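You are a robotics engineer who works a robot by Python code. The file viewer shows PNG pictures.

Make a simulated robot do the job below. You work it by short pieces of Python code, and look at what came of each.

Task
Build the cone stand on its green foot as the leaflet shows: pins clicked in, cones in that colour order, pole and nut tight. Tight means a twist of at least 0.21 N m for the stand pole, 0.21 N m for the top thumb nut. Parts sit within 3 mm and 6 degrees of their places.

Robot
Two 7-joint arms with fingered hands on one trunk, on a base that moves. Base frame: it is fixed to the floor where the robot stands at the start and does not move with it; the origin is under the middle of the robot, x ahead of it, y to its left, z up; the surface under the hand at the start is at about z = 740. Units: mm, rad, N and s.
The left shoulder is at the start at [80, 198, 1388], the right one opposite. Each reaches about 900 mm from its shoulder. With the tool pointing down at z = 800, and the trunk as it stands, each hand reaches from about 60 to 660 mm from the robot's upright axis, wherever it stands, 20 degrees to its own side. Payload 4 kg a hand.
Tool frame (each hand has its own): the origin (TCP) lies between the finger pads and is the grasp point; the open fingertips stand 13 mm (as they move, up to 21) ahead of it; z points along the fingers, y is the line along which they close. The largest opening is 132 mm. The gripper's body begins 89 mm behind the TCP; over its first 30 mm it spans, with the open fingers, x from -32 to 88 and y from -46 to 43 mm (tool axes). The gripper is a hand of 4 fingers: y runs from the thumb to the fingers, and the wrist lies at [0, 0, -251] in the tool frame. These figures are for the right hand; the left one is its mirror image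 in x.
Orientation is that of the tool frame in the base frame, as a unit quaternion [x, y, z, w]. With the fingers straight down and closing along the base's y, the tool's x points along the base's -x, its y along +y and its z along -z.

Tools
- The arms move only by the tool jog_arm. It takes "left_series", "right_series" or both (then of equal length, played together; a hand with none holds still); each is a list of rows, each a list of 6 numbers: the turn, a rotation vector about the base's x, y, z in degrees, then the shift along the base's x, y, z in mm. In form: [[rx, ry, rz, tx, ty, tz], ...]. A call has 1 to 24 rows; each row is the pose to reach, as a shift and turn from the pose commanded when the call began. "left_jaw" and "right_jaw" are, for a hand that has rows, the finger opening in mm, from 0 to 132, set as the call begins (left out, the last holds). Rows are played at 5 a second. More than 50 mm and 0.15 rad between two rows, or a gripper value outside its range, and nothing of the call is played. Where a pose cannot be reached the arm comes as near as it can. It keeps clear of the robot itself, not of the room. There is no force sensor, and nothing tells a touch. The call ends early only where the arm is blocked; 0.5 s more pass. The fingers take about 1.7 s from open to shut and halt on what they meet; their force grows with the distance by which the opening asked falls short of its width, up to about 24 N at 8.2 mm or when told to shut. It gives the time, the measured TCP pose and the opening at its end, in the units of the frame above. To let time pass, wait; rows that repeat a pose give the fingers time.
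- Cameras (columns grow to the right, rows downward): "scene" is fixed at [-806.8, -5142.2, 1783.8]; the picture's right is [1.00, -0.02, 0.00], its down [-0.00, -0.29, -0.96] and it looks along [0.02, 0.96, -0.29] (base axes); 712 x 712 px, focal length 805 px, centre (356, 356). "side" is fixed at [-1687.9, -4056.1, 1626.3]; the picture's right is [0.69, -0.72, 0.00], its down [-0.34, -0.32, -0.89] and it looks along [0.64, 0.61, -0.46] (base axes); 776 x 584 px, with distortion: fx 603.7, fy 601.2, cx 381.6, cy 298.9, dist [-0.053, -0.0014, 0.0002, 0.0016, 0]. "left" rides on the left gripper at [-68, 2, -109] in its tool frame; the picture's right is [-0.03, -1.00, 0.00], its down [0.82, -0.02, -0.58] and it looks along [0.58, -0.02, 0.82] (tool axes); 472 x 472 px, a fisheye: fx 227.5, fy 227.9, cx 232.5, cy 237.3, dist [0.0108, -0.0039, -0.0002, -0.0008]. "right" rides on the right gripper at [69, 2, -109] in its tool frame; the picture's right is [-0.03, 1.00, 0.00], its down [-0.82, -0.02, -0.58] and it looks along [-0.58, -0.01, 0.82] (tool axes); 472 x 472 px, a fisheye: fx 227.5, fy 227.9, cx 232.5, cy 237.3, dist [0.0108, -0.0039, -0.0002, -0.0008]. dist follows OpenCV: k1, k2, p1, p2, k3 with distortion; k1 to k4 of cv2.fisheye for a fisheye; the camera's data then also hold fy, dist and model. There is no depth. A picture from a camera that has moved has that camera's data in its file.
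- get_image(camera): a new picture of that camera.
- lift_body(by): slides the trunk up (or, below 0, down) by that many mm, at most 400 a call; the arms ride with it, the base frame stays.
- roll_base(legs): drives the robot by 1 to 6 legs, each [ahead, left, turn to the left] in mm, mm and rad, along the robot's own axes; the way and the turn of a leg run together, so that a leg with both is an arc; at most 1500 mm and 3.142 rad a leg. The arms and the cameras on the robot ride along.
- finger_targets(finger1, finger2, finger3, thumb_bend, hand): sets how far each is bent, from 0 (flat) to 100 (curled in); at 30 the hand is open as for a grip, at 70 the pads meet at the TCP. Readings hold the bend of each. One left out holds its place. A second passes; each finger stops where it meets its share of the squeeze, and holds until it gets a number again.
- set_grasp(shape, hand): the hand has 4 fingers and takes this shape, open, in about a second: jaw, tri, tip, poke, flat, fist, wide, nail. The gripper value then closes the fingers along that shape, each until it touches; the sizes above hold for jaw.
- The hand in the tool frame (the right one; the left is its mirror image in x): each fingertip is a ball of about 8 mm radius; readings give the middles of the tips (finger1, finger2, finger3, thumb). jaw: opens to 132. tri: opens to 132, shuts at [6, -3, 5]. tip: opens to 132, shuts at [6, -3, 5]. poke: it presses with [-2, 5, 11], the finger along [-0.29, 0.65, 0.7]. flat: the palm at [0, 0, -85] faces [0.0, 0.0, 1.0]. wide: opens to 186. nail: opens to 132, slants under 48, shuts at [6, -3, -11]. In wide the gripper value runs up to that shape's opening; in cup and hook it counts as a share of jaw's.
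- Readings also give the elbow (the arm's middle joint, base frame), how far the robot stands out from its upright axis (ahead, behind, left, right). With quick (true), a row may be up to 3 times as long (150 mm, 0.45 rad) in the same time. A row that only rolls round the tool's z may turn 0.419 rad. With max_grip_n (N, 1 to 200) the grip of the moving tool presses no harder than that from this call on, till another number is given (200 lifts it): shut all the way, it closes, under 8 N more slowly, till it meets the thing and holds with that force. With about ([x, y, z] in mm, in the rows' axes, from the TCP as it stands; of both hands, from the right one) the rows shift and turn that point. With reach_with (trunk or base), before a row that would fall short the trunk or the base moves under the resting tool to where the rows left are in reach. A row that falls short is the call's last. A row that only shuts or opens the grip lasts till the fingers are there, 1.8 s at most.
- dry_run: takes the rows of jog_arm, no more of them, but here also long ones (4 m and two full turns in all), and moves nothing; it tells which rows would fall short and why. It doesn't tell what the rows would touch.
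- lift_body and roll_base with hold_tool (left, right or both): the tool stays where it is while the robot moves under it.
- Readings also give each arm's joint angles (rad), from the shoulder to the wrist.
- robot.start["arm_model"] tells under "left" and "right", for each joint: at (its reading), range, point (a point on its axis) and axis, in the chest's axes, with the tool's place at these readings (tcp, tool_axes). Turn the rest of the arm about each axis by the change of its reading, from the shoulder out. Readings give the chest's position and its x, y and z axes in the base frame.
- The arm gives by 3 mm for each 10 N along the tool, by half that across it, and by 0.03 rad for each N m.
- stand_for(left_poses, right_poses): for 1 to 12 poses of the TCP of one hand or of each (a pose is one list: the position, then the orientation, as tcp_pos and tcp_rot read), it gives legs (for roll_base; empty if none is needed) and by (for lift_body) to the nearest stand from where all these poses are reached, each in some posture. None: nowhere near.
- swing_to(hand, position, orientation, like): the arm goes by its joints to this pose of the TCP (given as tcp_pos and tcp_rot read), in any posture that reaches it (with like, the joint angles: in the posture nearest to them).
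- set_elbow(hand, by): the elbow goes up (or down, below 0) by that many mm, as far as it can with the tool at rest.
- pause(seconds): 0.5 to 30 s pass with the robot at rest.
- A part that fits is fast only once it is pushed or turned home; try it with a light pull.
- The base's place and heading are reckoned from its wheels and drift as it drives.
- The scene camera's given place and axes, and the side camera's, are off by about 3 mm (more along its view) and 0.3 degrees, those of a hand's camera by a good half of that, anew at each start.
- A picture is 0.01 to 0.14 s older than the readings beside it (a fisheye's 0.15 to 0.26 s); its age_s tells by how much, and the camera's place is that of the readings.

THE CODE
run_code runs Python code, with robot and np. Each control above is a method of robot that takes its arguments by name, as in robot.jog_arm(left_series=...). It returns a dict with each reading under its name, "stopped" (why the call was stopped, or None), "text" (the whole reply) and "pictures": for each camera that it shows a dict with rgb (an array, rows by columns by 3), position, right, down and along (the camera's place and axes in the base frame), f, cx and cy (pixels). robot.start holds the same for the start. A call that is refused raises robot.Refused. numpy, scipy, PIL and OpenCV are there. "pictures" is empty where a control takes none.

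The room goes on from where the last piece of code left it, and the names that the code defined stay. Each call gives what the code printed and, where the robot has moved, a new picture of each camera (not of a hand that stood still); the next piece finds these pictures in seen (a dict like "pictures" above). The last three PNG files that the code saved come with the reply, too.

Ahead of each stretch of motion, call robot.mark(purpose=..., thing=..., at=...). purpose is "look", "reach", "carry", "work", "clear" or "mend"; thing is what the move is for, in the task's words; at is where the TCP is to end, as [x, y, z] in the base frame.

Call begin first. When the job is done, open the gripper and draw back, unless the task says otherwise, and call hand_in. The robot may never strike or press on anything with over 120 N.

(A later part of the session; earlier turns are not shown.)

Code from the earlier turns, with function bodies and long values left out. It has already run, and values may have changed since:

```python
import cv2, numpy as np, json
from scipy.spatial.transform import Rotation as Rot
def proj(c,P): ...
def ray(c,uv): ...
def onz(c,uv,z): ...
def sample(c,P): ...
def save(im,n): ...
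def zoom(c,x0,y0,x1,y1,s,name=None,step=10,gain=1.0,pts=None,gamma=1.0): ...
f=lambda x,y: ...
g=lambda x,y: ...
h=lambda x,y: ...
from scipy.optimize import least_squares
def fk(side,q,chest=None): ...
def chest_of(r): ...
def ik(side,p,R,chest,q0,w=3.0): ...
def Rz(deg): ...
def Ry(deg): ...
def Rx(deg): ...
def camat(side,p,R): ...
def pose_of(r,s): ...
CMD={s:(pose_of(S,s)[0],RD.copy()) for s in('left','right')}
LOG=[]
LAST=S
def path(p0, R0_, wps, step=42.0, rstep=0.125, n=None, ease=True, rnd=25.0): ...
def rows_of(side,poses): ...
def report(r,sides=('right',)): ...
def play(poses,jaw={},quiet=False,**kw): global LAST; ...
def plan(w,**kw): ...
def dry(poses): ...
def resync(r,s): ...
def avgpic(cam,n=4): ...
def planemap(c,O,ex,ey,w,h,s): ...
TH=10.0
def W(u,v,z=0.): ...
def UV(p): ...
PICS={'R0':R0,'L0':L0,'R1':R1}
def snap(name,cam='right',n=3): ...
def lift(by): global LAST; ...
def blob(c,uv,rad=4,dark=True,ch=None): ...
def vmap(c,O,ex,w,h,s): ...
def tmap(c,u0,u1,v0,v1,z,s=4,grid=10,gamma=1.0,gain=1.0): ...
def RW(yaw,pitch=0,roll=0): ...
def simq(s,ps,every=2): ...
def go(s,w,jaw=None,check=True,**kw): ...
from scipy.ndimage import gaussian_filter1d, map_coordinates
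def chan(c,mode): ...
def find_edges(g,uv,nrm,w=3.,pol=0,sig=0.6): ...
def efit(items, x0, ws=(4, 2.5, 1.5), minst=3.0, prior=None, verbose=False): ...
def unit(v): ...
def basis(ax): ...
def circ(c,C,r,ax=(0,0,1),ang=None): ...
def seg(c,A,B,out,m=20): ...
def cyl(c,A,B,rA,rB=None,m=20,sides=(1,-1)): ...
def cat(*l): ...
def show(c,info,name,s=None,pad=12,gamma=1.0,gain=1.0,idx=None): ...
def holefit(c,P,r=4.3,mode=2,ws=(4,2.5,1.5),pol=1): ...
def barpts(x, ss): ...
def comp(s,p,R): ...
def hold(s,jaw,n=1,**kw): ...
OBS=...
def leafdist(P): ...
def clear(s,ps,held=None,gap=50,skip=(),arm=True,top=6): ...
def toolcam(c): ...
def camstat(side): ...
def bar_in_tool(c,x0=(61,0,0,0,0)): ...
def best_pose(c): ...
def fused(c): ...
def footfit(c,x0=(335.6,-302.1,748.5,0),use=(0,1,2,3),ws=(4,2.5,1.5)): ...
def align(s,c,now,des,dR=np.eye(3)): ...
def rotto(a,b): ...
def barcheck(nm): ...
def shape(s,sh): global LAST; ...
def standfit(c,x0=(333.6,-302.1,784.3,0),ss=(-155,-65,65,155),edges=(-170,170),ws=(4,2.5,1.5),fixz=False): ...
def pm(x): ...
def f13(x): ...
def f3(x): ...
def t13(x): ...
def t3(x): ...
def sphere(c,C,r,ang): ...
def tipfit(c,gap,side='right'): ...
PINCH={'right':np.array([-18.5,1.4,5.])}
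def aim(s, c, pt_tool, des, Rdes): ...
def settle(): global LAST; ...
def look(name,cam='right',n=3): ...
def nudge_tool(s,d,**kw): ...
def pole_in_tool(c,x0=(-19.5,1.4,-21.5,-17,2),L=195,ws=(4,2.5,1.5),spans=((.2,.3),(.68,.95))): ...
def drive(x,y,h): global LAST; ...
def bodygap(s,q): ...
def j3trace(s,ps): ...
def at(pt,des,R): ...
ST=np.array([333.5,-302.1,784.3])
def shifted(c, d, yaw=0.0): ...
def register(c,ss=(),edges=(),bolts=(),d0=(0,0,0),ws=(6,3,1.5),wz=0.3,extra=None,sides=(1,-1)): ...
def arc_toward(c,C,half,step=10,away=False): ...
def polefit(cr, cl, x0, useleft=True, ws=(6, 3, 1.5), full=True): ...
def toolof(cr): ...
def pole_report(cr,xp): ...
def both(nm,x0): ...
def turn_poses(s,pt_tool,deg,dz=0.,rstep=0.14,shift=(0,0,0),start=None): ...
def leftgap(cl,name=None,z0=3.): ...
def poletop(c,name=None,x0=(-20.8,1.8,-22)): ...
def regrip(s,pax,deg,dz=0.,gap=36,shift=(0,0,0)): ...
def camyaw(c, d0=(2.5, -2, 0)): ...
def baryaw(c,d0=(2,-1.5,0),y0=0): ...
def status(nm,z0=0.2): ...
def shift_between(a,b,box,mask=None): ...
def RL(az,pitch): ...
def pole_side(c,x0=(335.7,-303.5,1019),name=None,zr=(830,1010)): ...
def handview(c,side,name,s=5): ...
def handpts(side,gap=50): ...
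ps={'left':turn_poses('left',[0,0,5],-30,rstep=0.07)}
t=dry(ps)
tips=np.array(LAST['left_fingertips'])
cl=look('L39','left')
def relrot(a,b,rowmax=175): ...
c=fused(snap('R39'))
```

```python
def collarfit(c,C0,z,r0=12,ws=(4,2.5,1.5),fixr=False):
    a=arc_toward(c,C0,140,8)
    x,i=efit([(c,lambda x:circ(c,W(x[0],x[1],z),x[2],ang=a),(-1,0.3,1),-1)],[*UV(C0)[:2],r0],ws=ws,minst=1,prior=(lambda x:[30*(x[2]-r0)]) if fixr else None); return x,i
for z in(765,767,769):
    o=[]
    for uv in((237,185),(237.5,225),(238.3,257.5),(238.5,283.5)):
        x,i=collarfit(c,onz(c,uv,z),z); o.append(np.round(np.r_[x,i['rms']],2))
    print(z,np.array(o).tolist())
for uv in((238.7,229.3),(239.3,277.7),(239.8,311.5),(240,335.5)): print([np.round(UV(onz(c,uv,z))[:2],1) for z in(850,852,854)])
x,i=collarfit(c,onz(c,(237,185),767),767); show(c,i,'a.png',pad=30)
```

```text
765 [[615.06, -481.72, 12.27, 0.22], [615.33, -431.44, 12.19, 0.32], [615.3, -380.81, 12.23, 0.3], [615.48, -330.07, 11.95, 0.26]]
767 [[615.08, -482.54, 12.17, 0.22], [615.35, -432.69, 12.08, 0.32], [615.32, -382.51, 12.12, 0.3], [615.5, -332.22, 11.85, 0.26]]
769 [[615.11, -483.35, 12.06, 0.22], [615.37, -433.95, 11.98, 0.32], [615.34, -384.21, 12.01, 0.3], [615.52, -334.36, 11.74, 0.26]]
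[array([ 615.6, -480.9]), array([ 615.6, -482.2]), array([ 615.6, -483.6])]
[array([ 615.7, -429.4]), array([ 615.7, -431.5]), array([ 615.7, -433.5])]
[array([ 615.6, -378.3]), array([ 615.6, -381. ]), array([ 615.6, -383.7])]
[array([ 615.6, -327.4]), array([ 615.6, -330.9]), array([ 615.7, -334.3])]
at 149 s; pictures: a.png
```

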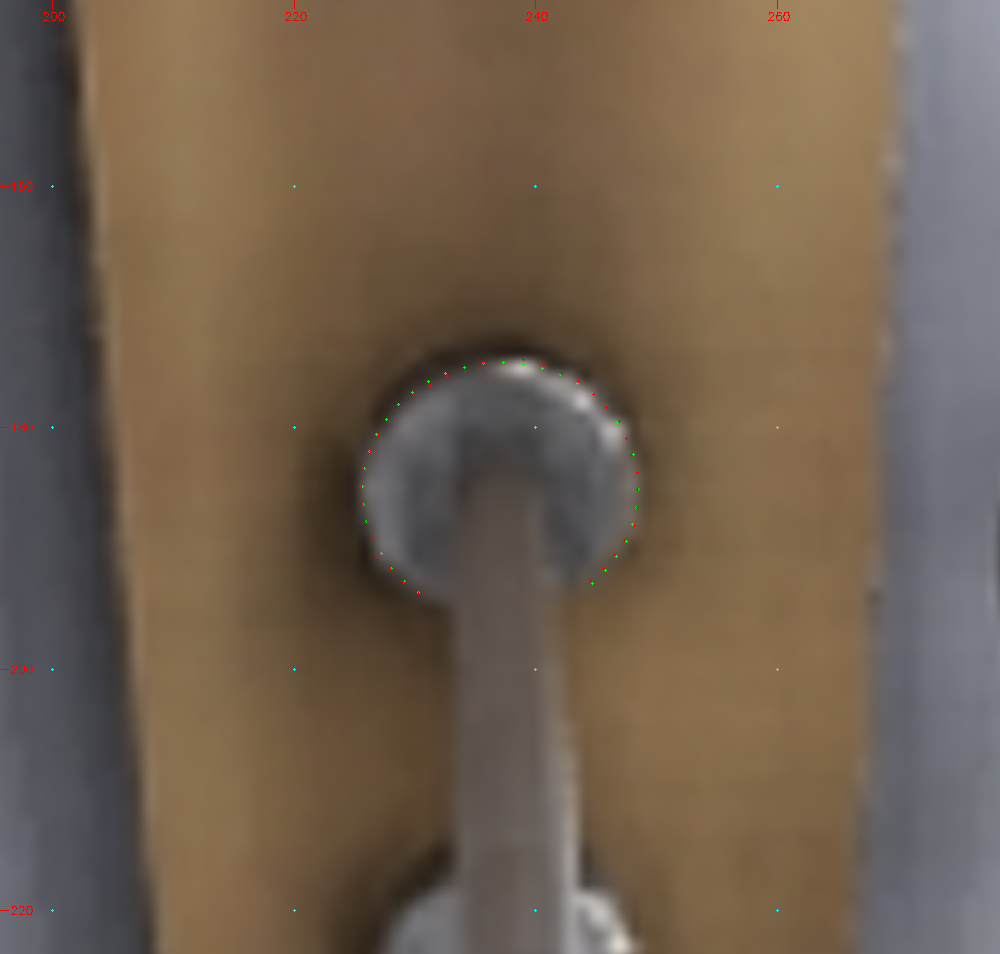

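```python
PINS=[(615.3,-482.7),(615.5,-432.7),(615.5,-382.6),(615.6,-332.5)]
g1=aim('right',c,PINCH['right'],W(*PINS[0],833),RW(90))
p,R=CMD['left']
wl=[(p-55*R[:,2]+[0,0,-12],RL(-46,62)),(W(240,-215,850),RL(-50,28)),(W(226,-212,808),RL(-56,12))]
ps={'left':path(*CMD['left'],wl)}; n=len(ps['left'])
ps['right']=path(*CMD['right'],[(g1[0]+[0,0,35],g1[1]),g1],n=n,rnd=10)
clear('left',ps['left'],None,56); j3trace('left',ps['left']); t=dry(ps); print(t[:300])
if t.startswith('every'):
    robot.mark(purpose='reach',thing='pin',at=g1[0].tolist())
    r=play(ps,jaw={'right':36,'left':70})
    c=look('R40'); cl=fused(snap('L40','left'))
    x,i=collarfit(c,W(*PINS[0],767.3),767.3); print(np.round(x,2),i['rms'],'collar in tool',np.round(c['tR'].T@(W(x[0],x[1],767.3)-c['tp']),2),'grip pt',np.round(c['tR'].T@(W(x[0],x[1],833)-c['tp']),2))
    zoom(c,180,160,300,310,7,'a.png',gamma=.7,pts=proj(c,[W(x[0],x[1],z) for z in(767.3,833,853)]))
```

```text
rows 10 clear: [('hand/pole', 18, 0), ('hand/barL1', 48, 9), ('hand/table', 51, 9), ('hand/barL0', 53, 9), ('hand/barL', 62, 9), ('hand/footblock', 80, 9)]
qmin [-1.37 -0.77 -0.    1.89  1.95  0.6   1.28  0.01] qmax [-1.13 -0.55  0.16  2.16  2.66  1.53  2.6   0.05] end [-1.13 -0.55  0.16  1.89  2.66  1.53  1.28  0.01]
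left body gap [126, 139, 140, 137, 133, 128, 123, 117, 113, 111]
every row is in reach
left fingertips at the last pose, as now bent (base frame): [[227.0, -186.0, 797.0], [251.0, -211.0, 805.0], [303.0, -161.0, 804.0], [278.0, -136.0, 797.0]]
right fingertips at the last pose, as now bent (base frame): [[664.0, -410.0, 834.0], [658.0, -375.0, 834.0], [723.0, -36
t 152.0 stopped None {}
left p [ 265.  -172.   805.1] err [ 5.6 -2.5 -2.9] rot err deg [-0.12  0.08  0.07] gap 69.5 q [-1.122, -0.555, 0.188, 1.857, 2.665, 1.522, 1.281] elbow [48.0, 112.5, 1113.0]
right p [ 693.6 -385.4  837.6] err [ 2.6 -0.9 -1.1] rot err deg [-0.16  0.35  0.09] gap 35.1 q [0.201, 0.391, 0.482, 0.49, 2.653, 1.63, -0.695] elbow [402.1, -377.5, 1192.0]
chest [75.6, -191.0, 1424.3] base [75.2, -193.0, 0.173]
[ 615.01 -482.04   12.01] 0.24003497213150182 collar in tool [-18.26   0.88  70.89] grip pt [-18.25   1.14   5.19]
at 153 s; pictures: scene, right, left, side, a.png
```

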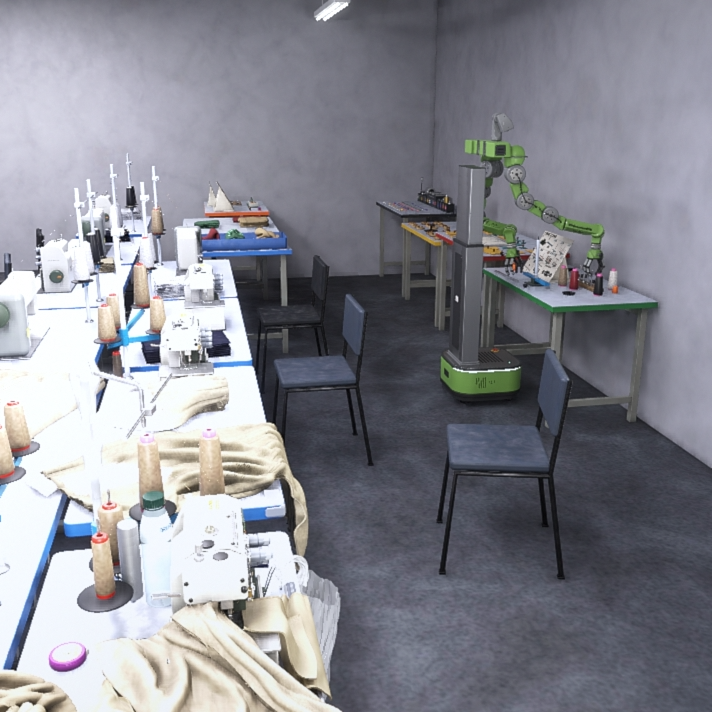

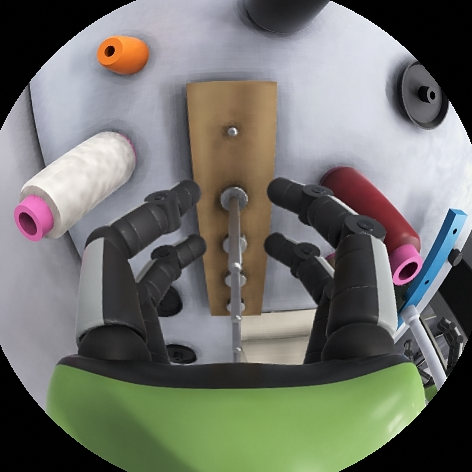

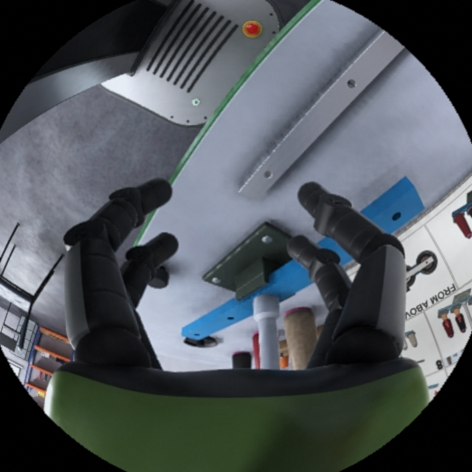

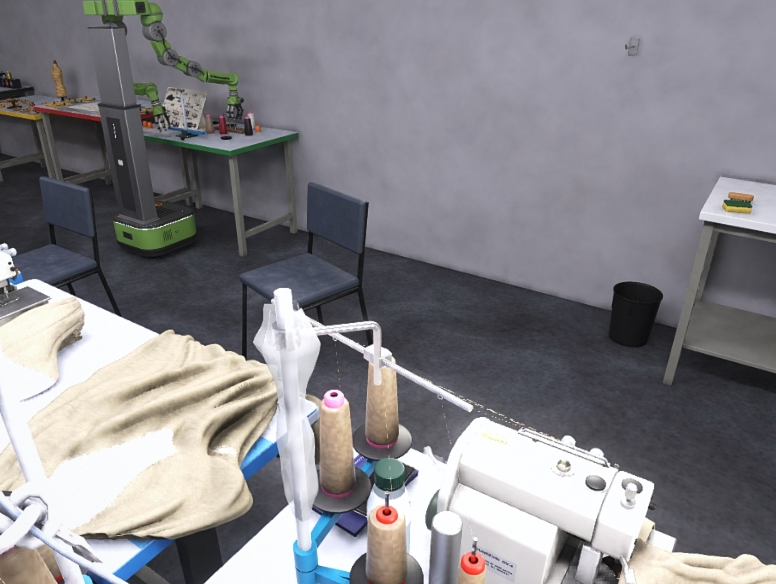

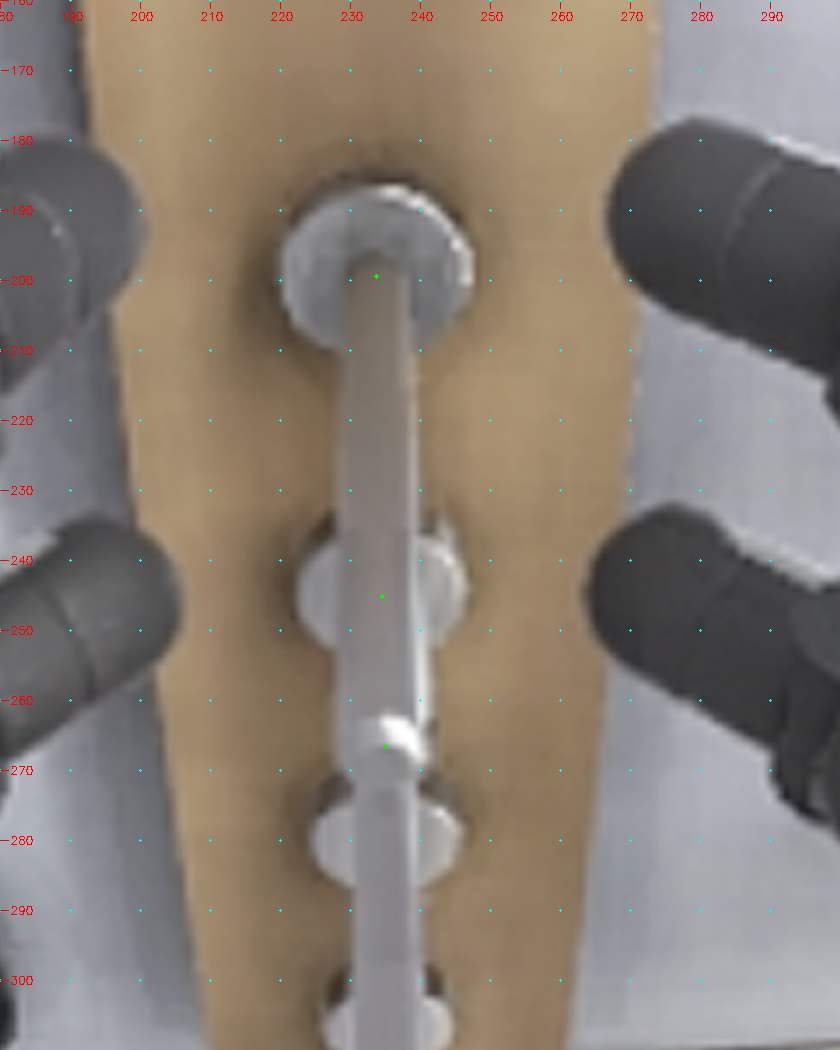

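```python
def fingers(s,**kw):
    global LAST
    r=robot.finger_targets(hand=s,**kw); LAST=r; r['cmd']=dict(CMD); LOG.append(r); print('t',r['time'],'tips',r[s+'_fingertips'],r[s+'_bend'],r['stopped']); return r
fingers('right',finger2=75,finger3=75)
robot.mark(purpose='carry',thing='pin',at=W(335,-475,855).tolist())
p,R=CMD['right']; r=go('right',[(p+[0,0,34],R)],step=9,check=False)
c=look('R41'); print(LAST['right_fingertips'])
def pin_in_tool(c,x0=(-18.3,1.2,70.8,-18.3,1.2),name=None,ws=(4,2.5,1.5),zprior=0.0,LT=85.7):
    ct=toolcam(c)
    def geo(x):
        A=np.array(x[:3]); G=np.array([x[3],x[4],5.]); d=unit(G-A); return A,d,A+LT*d
    a=arc_toward(ct,np.array(x0[:3]),135,8)
    def f(x):
        A,d,T=geo(x); return circ(ct,A,12.05,d,a)
    def g(x):
        A,d,T=geo(x); return cat(cyl(ct,A+24*d,A+48*d,4,m=8),cyl(ct,A+79*d,A+84*d,4,m=4))
    def t(x):
        A,d,T=geo(x); return circ(ct,T,3.8,d,arc_toward(ct,T,60,12,away=True))
    x,i=efit([(ct,f,None,0),(ct,g,None,0),(ct,t,None,0)],x0,ws=ws,minst=1.5,prior=lambda x:[zprior*(x[2]-x0[2]),0.5*(x[3]-x0[3])])
    print('pin in tool',np.round(x,2),'rms',round(i['rms'],2),i['n'],'collar px',np.round(proj(ct,x[:3]),2))
    if name: show(c,i,name,pad=22,gamma=.8)
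    return x,geo(x)
x,G=pin_in_tool(c,name='a.png'); pin_in_tool(PICS['R40'])
```

```text
t 153.5 tips [[17.6, 26.2, 5.0], [-18.0, 10.5, 3.0], [-18.8, -8.8, 3.5], [19.0, -26.3, 6.2]] [59.0, 70.0, 70.0, 60.0] None
t 154.8 stopped None {}
right p [ 695.8 -387.4  871.7] err [ 4.8 -2.9 -1. ] rot err deg [-0.14  0.19  0.09] gap 37.2 q [0.202, 0.316, 0.613, 0.538, 2.595, 1.765, -0.754] elbow [394.0, -377.1, 1191.2]
chest [75.7, -191.2, 1424.3] base [75.2, -193.0, 0.173]
UV [ 618.  -502.3  871.7] tips [[17.6, 26.2, 5.0], [-18.0, 10.5, 3.0], [-18.8, -8.8, 3.5], [19.0, -26.3, 6.2]] bend [59.0, 70.0, 70.0, 60.0]
[[17.6, 26.2, 5.0], [-18.0, 10.5, 3.0], [-18.8, -8.8, 3.5], [19.0, -26.3, 6.2]]
pin in tool [-19.24   1.01  73.79 -19.91   0.36] rms 0.72 [23, 19, 10] collar px [233.82 198.98]
pin in tool [-18.48   0.96  71.14 -18.89   0.87] rms 0.41 [28, 24, 10] collar px [233.76 199.51]
at 155 s; pictures: scene, right, side, a.png
```

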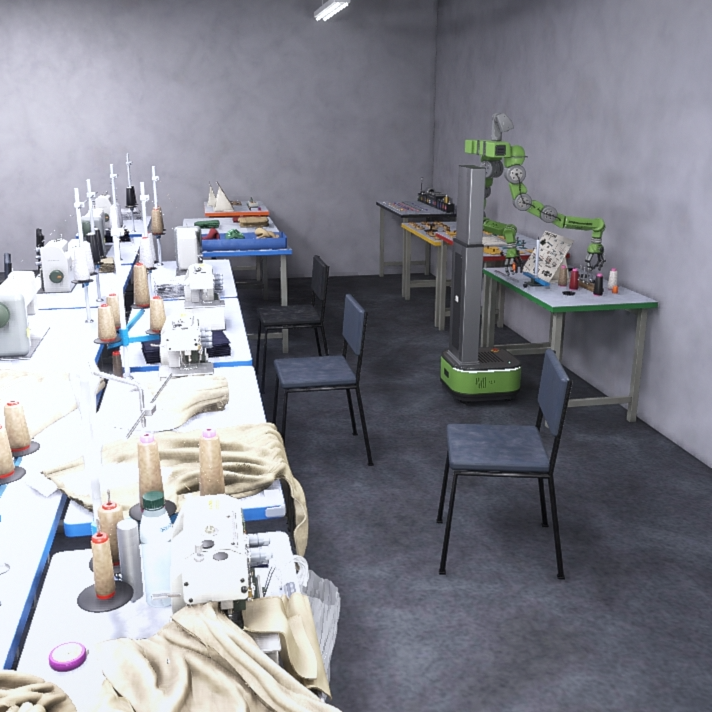

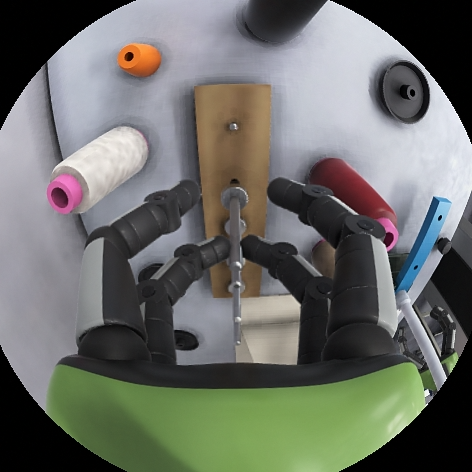

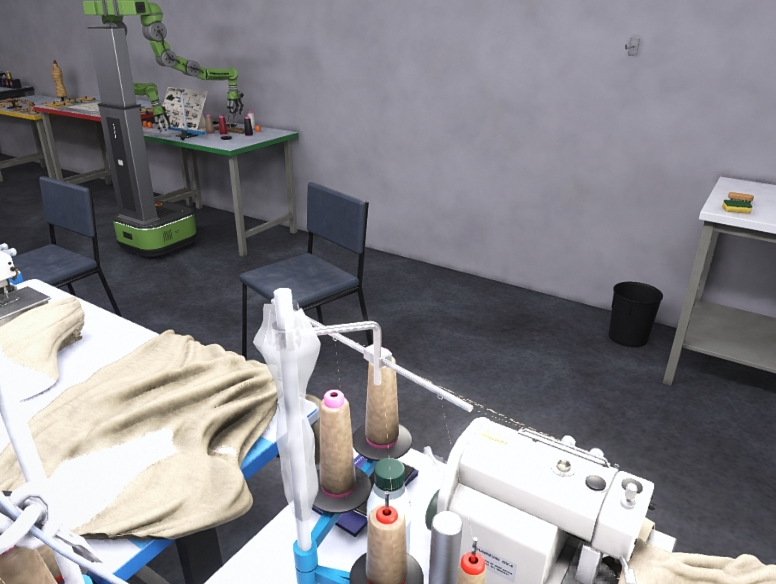

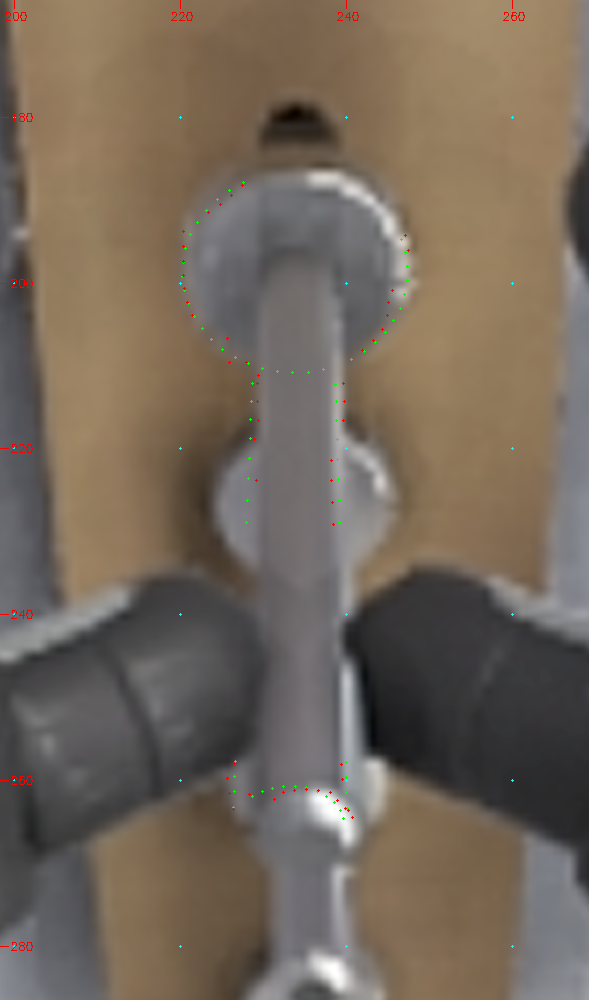

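```python
def circ2(c,C,r,ax,ang):
    ax=unit(ax); v=np.asarray(c['position'])-C; a=unit(v-(v@ax)*ax); b=np.cross(ax,a); ang=np.radians(np.asarray(ang,float))
    d=np.cos(ang)[:,None]*a+np.sin(ang)[:,None]*b; tg=-np.sin(ang)[:,None]*a+np.cos(ang)[:,None]*b
    P=np.asarray(C)+r*d; uv=proj(c,P); t2=unit(proj(c,P+0.05*tg)-uv); n=np.stack([t2[:,1],-t2[:,0]],1)
    n*=np.sign((n*(proj(c,P+0.05*d)-uv)).sum(1))[:,None]; return uv,n
def chan(c,mode):
    g=c['rgb'].astype(np.float32)
    if mode is None: return g.mean(2)
    if isinstance(mode,int): return g[...,mode]
    if isinstance(mode,str): return np.stack([0.4*g.mean(2),g[...,2]-g[...,0],g[...,1]-0.5*(g[...,0]+g[...,2])],-1)
    return g@np.array(mode,np.float32)
def find_edges(g,uv,nrm,w=3.,pol=0,sig=0.6):
    t=np.arange(-w-1.5,w+1.501,0.125)
    X=uv[:,0,None]+nrm[:,0,None]*t; Y=uv[:,1,None]+nrm[:,1,None]*t
    dd=lambda g_:gaussian_filter1d(map_coordinates(g_,[Y,X],order=1,mode='nearest'),sig/0.125,axis=1,order=1)/0.125
    if g.ndim==3: D=np.sqrt(sum(dd(g[...,k])**2 for k in range(3)))
    else: D=dd(g); D=np.abs(D) if pol==0 else D*pol
    D=D*(np.abs(t)<=w); k=np.clip(D.argmax(1),1,len(t)-2); i=np.arange(len(uv))
    a,b,c_=D[i,k-1],D[i,k],D[i,k+1]; off=np.clip(0.5*(a-c_)/(a-2*b+c_-1e-9),-1,1)
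    tt=t[k]+off*0.125; st=np.where(np.abs(tt)<w-0.2,b,0)
    return uv+nrm*tt[:,None],st
def pin_in_tool(c,x0=(-18.3,1.2,70.8,-18.3,1.2),name=None,ws=(4,2.5,1.5),zprior=0.3,LT=85.7,mode='rgb',pol=0):
    ct=toolcam(c)
    def geo(x):
        A=np.array(x[:3]); G=np.array([x[3],x[4],5.]); d=unit(G-A); return A,d,A+LT*d
    def f(x):
        A,d,T=geo(x); return circ2(ct,A,12.05,d,np.arange(-136,137,8))
    def g(x):
        A,d,T=geo(x); return cyl(ct,A+24*d,A+52*d,4,m=12)
    def t(x):
        A,d,T=geo(x); return cat(circ2(ct,T,3.8,d,np.arange(110,251,14)),cyl(ct,A+80*d,A+85*d,4,m=3))
    x,i=efit([(ct,f,mode,pol),(ct,g,mode,pol),(ct,t,'rgb',0)],x0,ws=ws,minst=1.5,prior=lambda x:[zprior*(x[2]-x0[2]),1.0*(x[3]-x0[3])])
    print('pin in tool',np.round(x,2),'rms',round(i['rms'],2),i['n'],'collar px',np.round(proj(ct,x[:3]),2),'top px',np.round(proj(ct,geo(x)[2]),2))
    if name: show(c,i,name,pad=22,gamma=.8)
    return x,geo(x)
pin_in_tool(PICS['R40']); x,G=pin_in_tool(c)
PC=np.array([-18.3,1.2,70.8]); pinheld=np.array([(-18.3,1,z,4) for z in np.arange(-12,92,6)]+[(-18.3,1,71,12)],float)
for k in list(OBS):
    if k.startswith('bar') or k=='stud': OBS.pop(k)
OBS.pop('pin1')
w=[at(PC,W(612,-482,880),RW(90)),at(PC,W(560,-465,908),RW(90)),at(PC,W(440,-410,908),RW(90)),at(PC,W(345,-372,860),RW(90)),at(PC,W(332.5,-367,816),RW(90))]
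ps=plan({'right':w}); clear('right',ps['right'],pinheld,36); j3trace('right',ps['right']); t=dry(ps); print(t[:200])
```

```text
pin in tool [-17.98   0.9   70.26 -18.4    0.94] rms 0.33 [35, 24, 14] collar px [233.7  199.43] top px [234.53 267.79]
pin in tool [-17.72   1.24  71.   -18.4    1.38] rms 0.43 [35, 15, 8] collar px [234.07 198.79] top px [235.36 266.97]
rows 12 clear: [('held/red', 19, 4), ('hand/pole', 21, 11), ('held/tan', 28, 6), ('held/pin2', 30, 0), ('hand/red', 31, 0), ('held/footblock', 32, 11)]
qmin [-0.06 -1.    0.69  0.57  2.29  1.84 -0.98  0.01] qmax [ 0.2   0.26  1.36  1.52  2.56  2.31 -0.57  0.02] end [-0.06 -0.98  1.06  1.51  2.51  1.95 -0.57  0.01]
right body gap [148, 140, 116, 84, 52, 24, -1, -3, 4, 12, 18, 19]
every row is in reach
right fingertips at the last pose, as now bent (base frame): [[376.0, -346.0, 882.0], [385.0, -308.0, 884.0], [404.0, -304.0, 884.0], [427.0, -338.0, 881.0]]
at 155 s; pictures: scene, side
```

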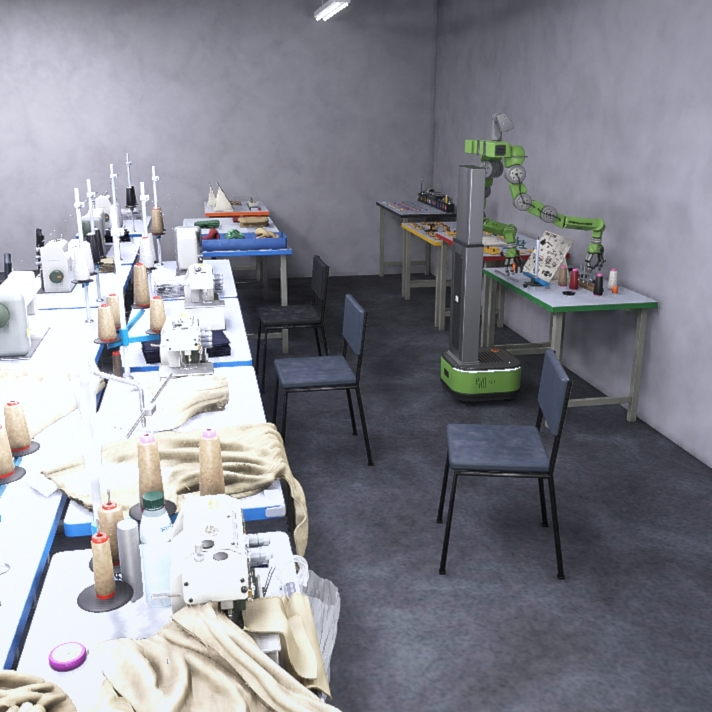

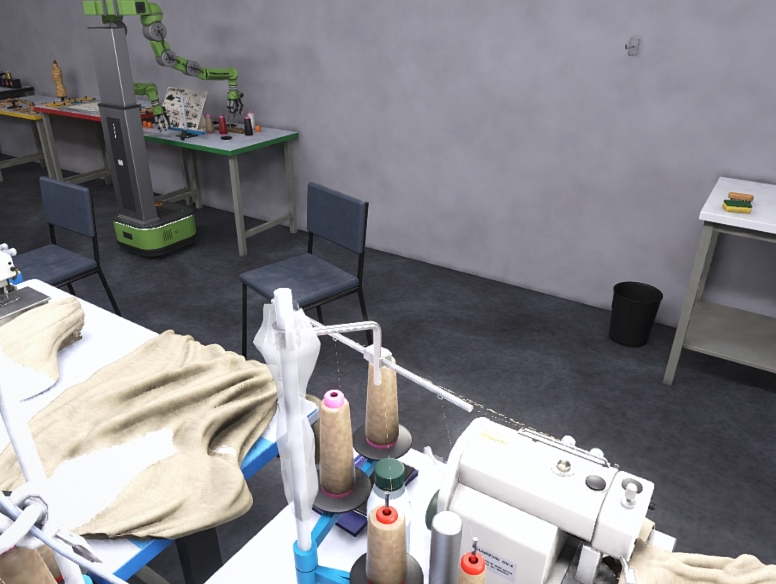

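```python
w=[at(PC,W(612,-482,885),RW(90)),at(PC,W(555,-440,912),RW(90)),at(PC,W(465,-372,912),RW(90)),at(PC,W(385,-362,885),RW(90)),at(PC,W(338,-366,845),RW(90)),at(PC,W(332.3,-366.5,817),RW(90))]
ps=plan({'right':w}); clear('right',ps['right'],pinheld,36); g_=j3trace('right',ps['right']); t=dry(ps)
if t.startswith('every') and g_>2:
    robot.mark(purpose='carry',thing='pin',at=w[-1][0].tolist())
    r=play(ps)
    if r['stopped']: resync(r,'right')
    c=look('R42'); cl=fused(snap('L42','left'))
    x,G=pin_in_tool(c,name='a.png',mode=(1,0,-1),pol=-1); zoom(cl,190,290,290,370,10,'b.png',gamma=.8)
```

```text
rows 12 clear: [('held/tan', 16, 7), ('hand/pole', 20, 10), ('held/pin2', 30, 0), ('hand/red', 31, 0), ('held/footblock', 32, 11), ('held/red', 36, 4)]
qmin [-0.07 -1.    0.7   0.57  2.28  1.85 -0.93  0.01] qmax [ 0.2   0.26  1.34  1.53  2.56  2.33 -0.57  0.02] end [-0.07 -0.98  1.06  1.52  2.5   1.95 -0.57  0.01]
right body gap [148, 140, 117, 85, 54, 26, 11, 16, 18, 20, 19, 20]
t 158.3 stopped None {}
right p [ 398.9 -322.6  888.7] err [ 3.6 -1.6  0.9] rot err deg [-0.18  0.15 -0.18] gap 37.2 q [-0.058, -0.902, 0.937, 1.621, 2.459, 2.037, -0.623] elbow [99.4, -391.7, 1150.3]
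chest [74.9, -190.8, 1421.4] base [75.2, -193.0, 0.173]
pin in tool [-14.97   1.01  71.88 -17.91   1.67] rms 0.53 [31, 22, 15] collar px [233.74 195.52] top px [236.1  265.97]
at 159 s; pictures: scene, right, side, a.png, b.png
```

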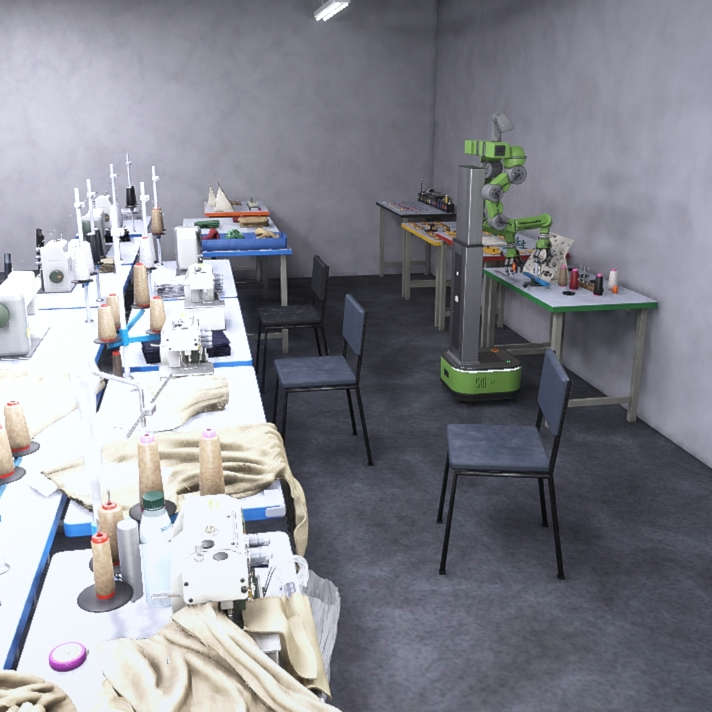

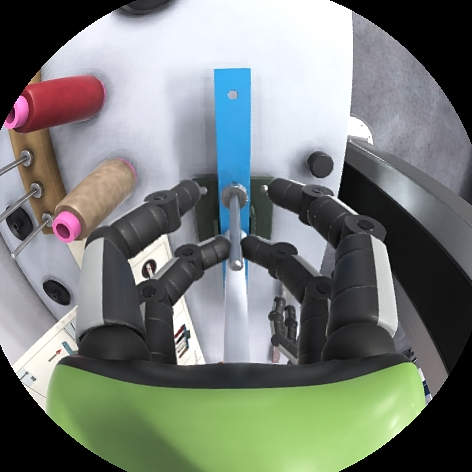

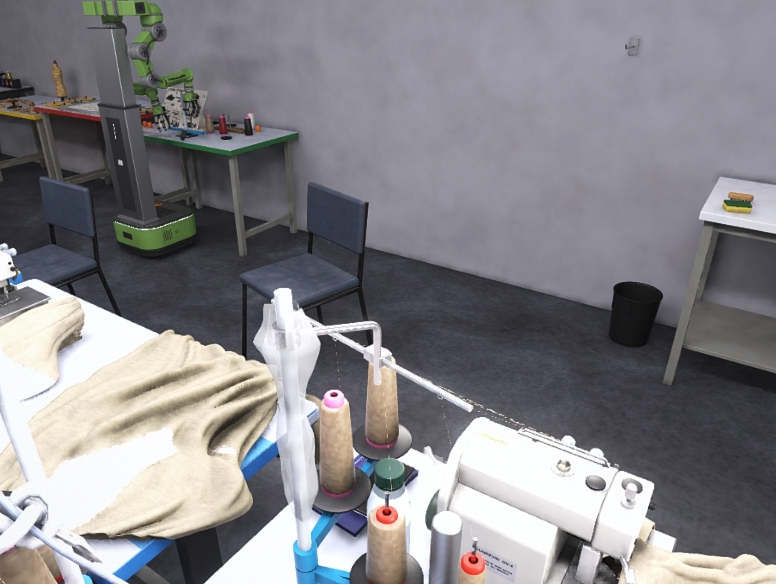

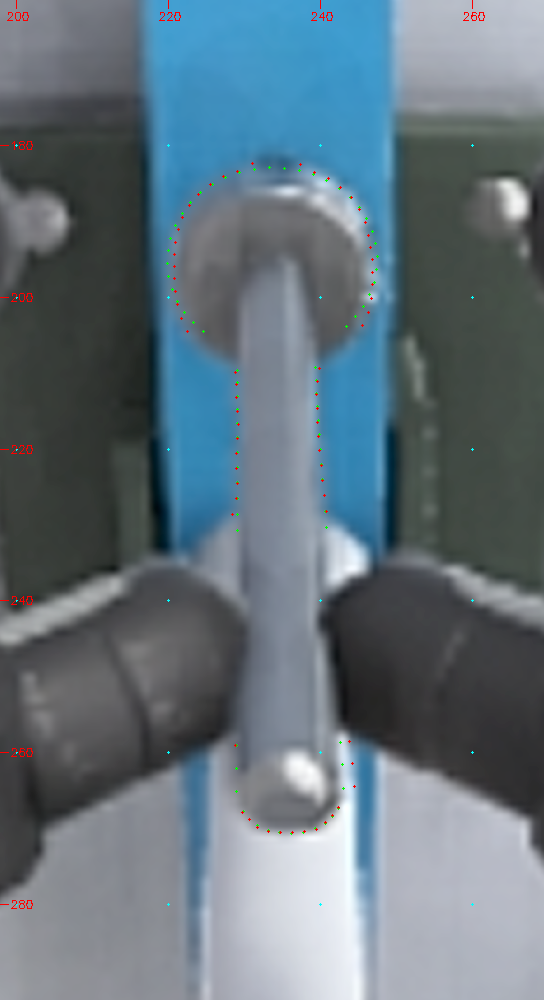

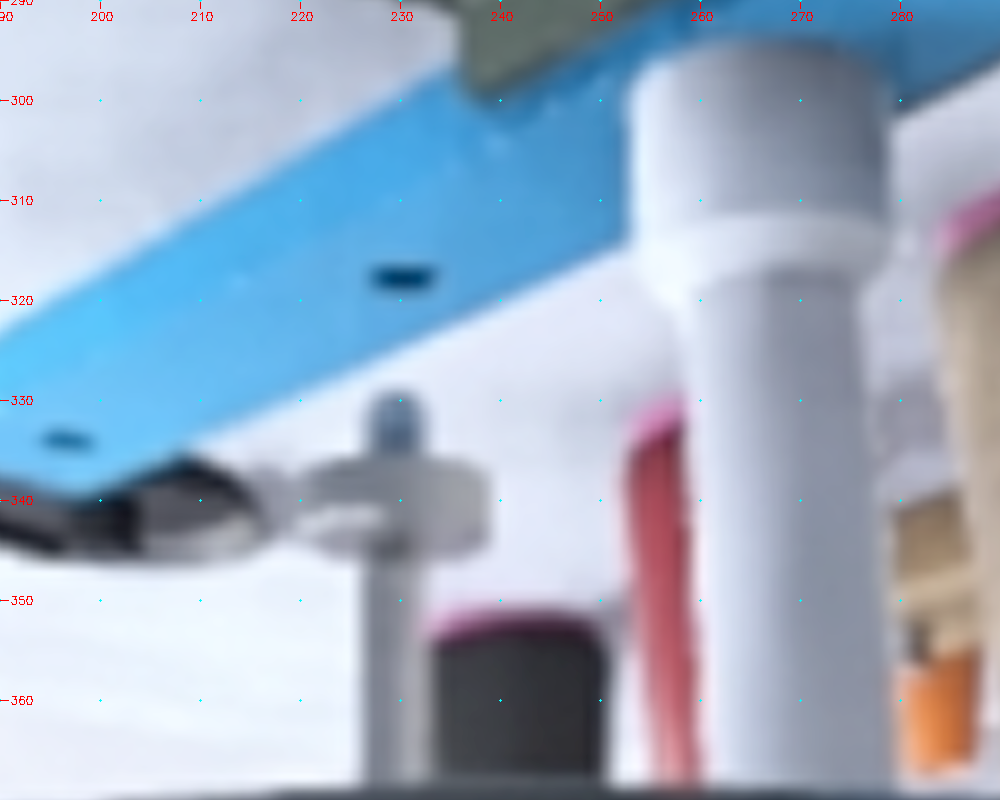

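```python
BY=-1.0
def HOLE(s): return W(*ST)+Rz(TH+BY)@[0,s,0]
def shifted(c,d,yaw=0.,piv=None):
    piv=W(*ST) if piv is None else piv
    e=dict(c); Q=Rz(-yaw); e['position']=piv+Q@(c['position']-(piv+W(*d)))
    for k in('right','down','along'): e[k]=Q@c[k]
    e['off']=np.array(d); e['yaw']=yaw; e['tp'],e['tR']=toolof(e); return e
def reg2(c,s0,holes=(),edges=(),ends=(),bolts=(),d0=(0,0,0),ws=(6,3,1.5),wz=0.5,wy=0.5,name=None,extra=None):
    piv=HOLE(s0)
    def geo(x):
        Q=Rz(TH+BY+x[3]); d=Q@[0,1,0]; return piv+W(*x[:3])-s0*d,d,Q@[1,0,0]
    it=[]
    def f(x):
        o,d,l=geo(x); return cat(*[circ(c,o+s*d,4.35,ang=np.arange(0,360,12)) for s in holes])
    def g(x):
        o,d,l=geo(x); return cat(*[seg(c,o+a*d+sg*16*l,o+b*d+sg*16*l,sg*l,max(4,int(abs(b-a)/4))) for a,b,sg in edges]+[seg(c,o+e*180*d-12*l,o+e*180*d+12*l,e*d,10) for e in ends])
    def bo(x):
        o,d,l=geo(x); Q=Rz(-BY); return cat(*[circ(c,o+Q@(a*36*l+b*46*d)-[0,0,35.5],4.9,ang=np.arange(0,360,30)) for a,b in bolts])
    if len(holes): it.append((c,f,(-1,0,1),1))
    if len(edges) or len(ends): it.append((c,g,(-1,0,1),-1))
    if len(bolts): it.append((c,bo,None,-1))
    if extra: it+=extra(geo)
    x,i=efit(it,list(d0)+[0],ws=ws,prior=lambda x:[0.03*(x[0]-d0[0]),0.03*(x[1]-d0[1]),wz*(x[2]-d0[2]),wy*x[3]])
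    print('reg',c['side'],np.round(x,2),'rms',round(i['rms'],2),i['n'])
    if name: show(c,i,name,pad=15)
    return shifted(c,x[:3],x[3],piv)
def pinfit(cr,x0,cl=None,ws=(4,2.5,1.5),name=None,wz=0.5):
    # x: collar middle (u,v,z), grip-level point (u,v) 66 mm higher
    def geo(x): A=W(*x[:3]); d=unit(W(x[3],x[4],x[2]+66)-A); return A,d
    it=[(cr,lambda x:cat(circ2(cr,geo(x)[0]-3*geo(x)[1],12,geo(x)[1],np.r_[-80:-15:8,24:81:8]),circ2(cr,geo(x)[0]+3*geo(x)[1],12,geo(x)[1],np.r_[100:150:8,212:261:8])),'rgb',0),
        (cr,lambda x:cyl(cr,geo(x)[0]+24*geo(x)[1],geo(x)[0]+44*geo(x)[1],4,m=10),'rgb',0),
        (cr,lambda x:circ2(cr,geo(x)[0]+85.5*geo(x)[1],3.9,geo(x)[1],np.arange(90,271,12)),'rgb',0)]
    if cl is not None:
        it+=[(cl,lambda x:cat(cyl(cl,geo(x)[0]-11.5*geo(x)[1],geo(x)[0]-8*geo(x)[1],4,m=4),cyl(cl,geo(x)[0]+10*geo(x)[1],geo(x)[0]+35*geo(x)[1],4,m=8),circ2(cl,geo(x)[0]-3*geo(x)[1],12,geo(x)[1],np.r_[-60:-25:8,30:61:8]),circ2(cl,geo(x)[0]+3*geo(x)[1],12,geo(x)[1],np.r_[120:155:8,208:241:8])),'rgb',0)]
    tp,tR=cr['tp'],cr['tR']
    def pr(x):
        A,d=geo(x); a=tR.T@(A-tp); dt=tR.T@d; G=a+dt*(5-a[2])/dt[2]; return [wz*(a[2]-PCZ),0.7*(G[0]+18.3)]
    x,i=efit(it,x0,ws=ws,minst=1.5,prior=pr); A,d=geo(x); a=tR.T@(A-tp); dt=tR.T@d; G=a+dt*(5-a[2])/dt[2]
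    print('pin collar',np.round(x[:3],2),'tip',np.round(UV(A-15*d),2),'tilt deg',np.round(np.degrees(UV(d)[:2]),2),'in tool',np.round(a,2),np.round(G[:2],2),'rms',round(i['rms'],2),i['n'])
    if name:
        ims=[cv2.resize(show(cr,i,None,idx=(0,1,2),s=9,pad=14),None,fx=1,fy=1)]
        if cl is not None: ims.append(show(cl,i,None,idx=(3,),s=14,pad=16))
        H=max(m.shape[0] for m in ims); save(np.hstack([np.pad(m,((0,H-m.shape[0]),(0,0),(0,0))) for m in ims]),name)
    return A,d
PCZ=70.8
cr=reg2(c,-65,holes=(-155,),edges=((-175,-20,1),(-175,-20,-1)),ends=(-1,),d0=(2,-1.5,0),name='a.png')
clr=reg2(cl,-65,holes=(-65,-155),edges=((-150,-30,1),),bolts=((-1,1),(-1,-1)),d0=(2,-1.5,0),name='b.png')
A0=UV(cr['tp']+cr['tR']@[-16,1,70.8]); G0=UV(cr['tp']+cr['tR']@[-18.3,1.3,5])
print('hole',np.round(UV(HOLE(-65)),2))
A,d=pinfit(cr,np.r_[A0,G0[:2]]); A,d=pinfit(cr,np.r_[A0,G0[:2]],clr,name='c.png')
```

```text
reg right [ 2.32 -0.61 -0.92  0.17] rms 0.2 [30, 86]
reg left [ 3.45 -1.86  0.04 -0.08] rms 0.37 [60, 29, 24]
hole [ 332.37 -367.09  784.3 ]
pin collar [ 332.39 -370.38  817.27] tip [ 332.49 -370.98  802.29] tilt deg [-0.39  2.28] in tool [-16.12   1.04  72.5 ] [-18.68   1.6 ] rms 0.29 [31, 20, 14]
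pin collar [ 332.51 -369.31  815.23] tip [ 332.63 -370.09  800.25] tilt deg [-0.48  2.95] in tool [-17.2    0.93  74.55] [-20.65   1.62] rms 0.38 [31, 20, 14, 43]
at 159 s; pictures: a.png, b.png, c.png
```

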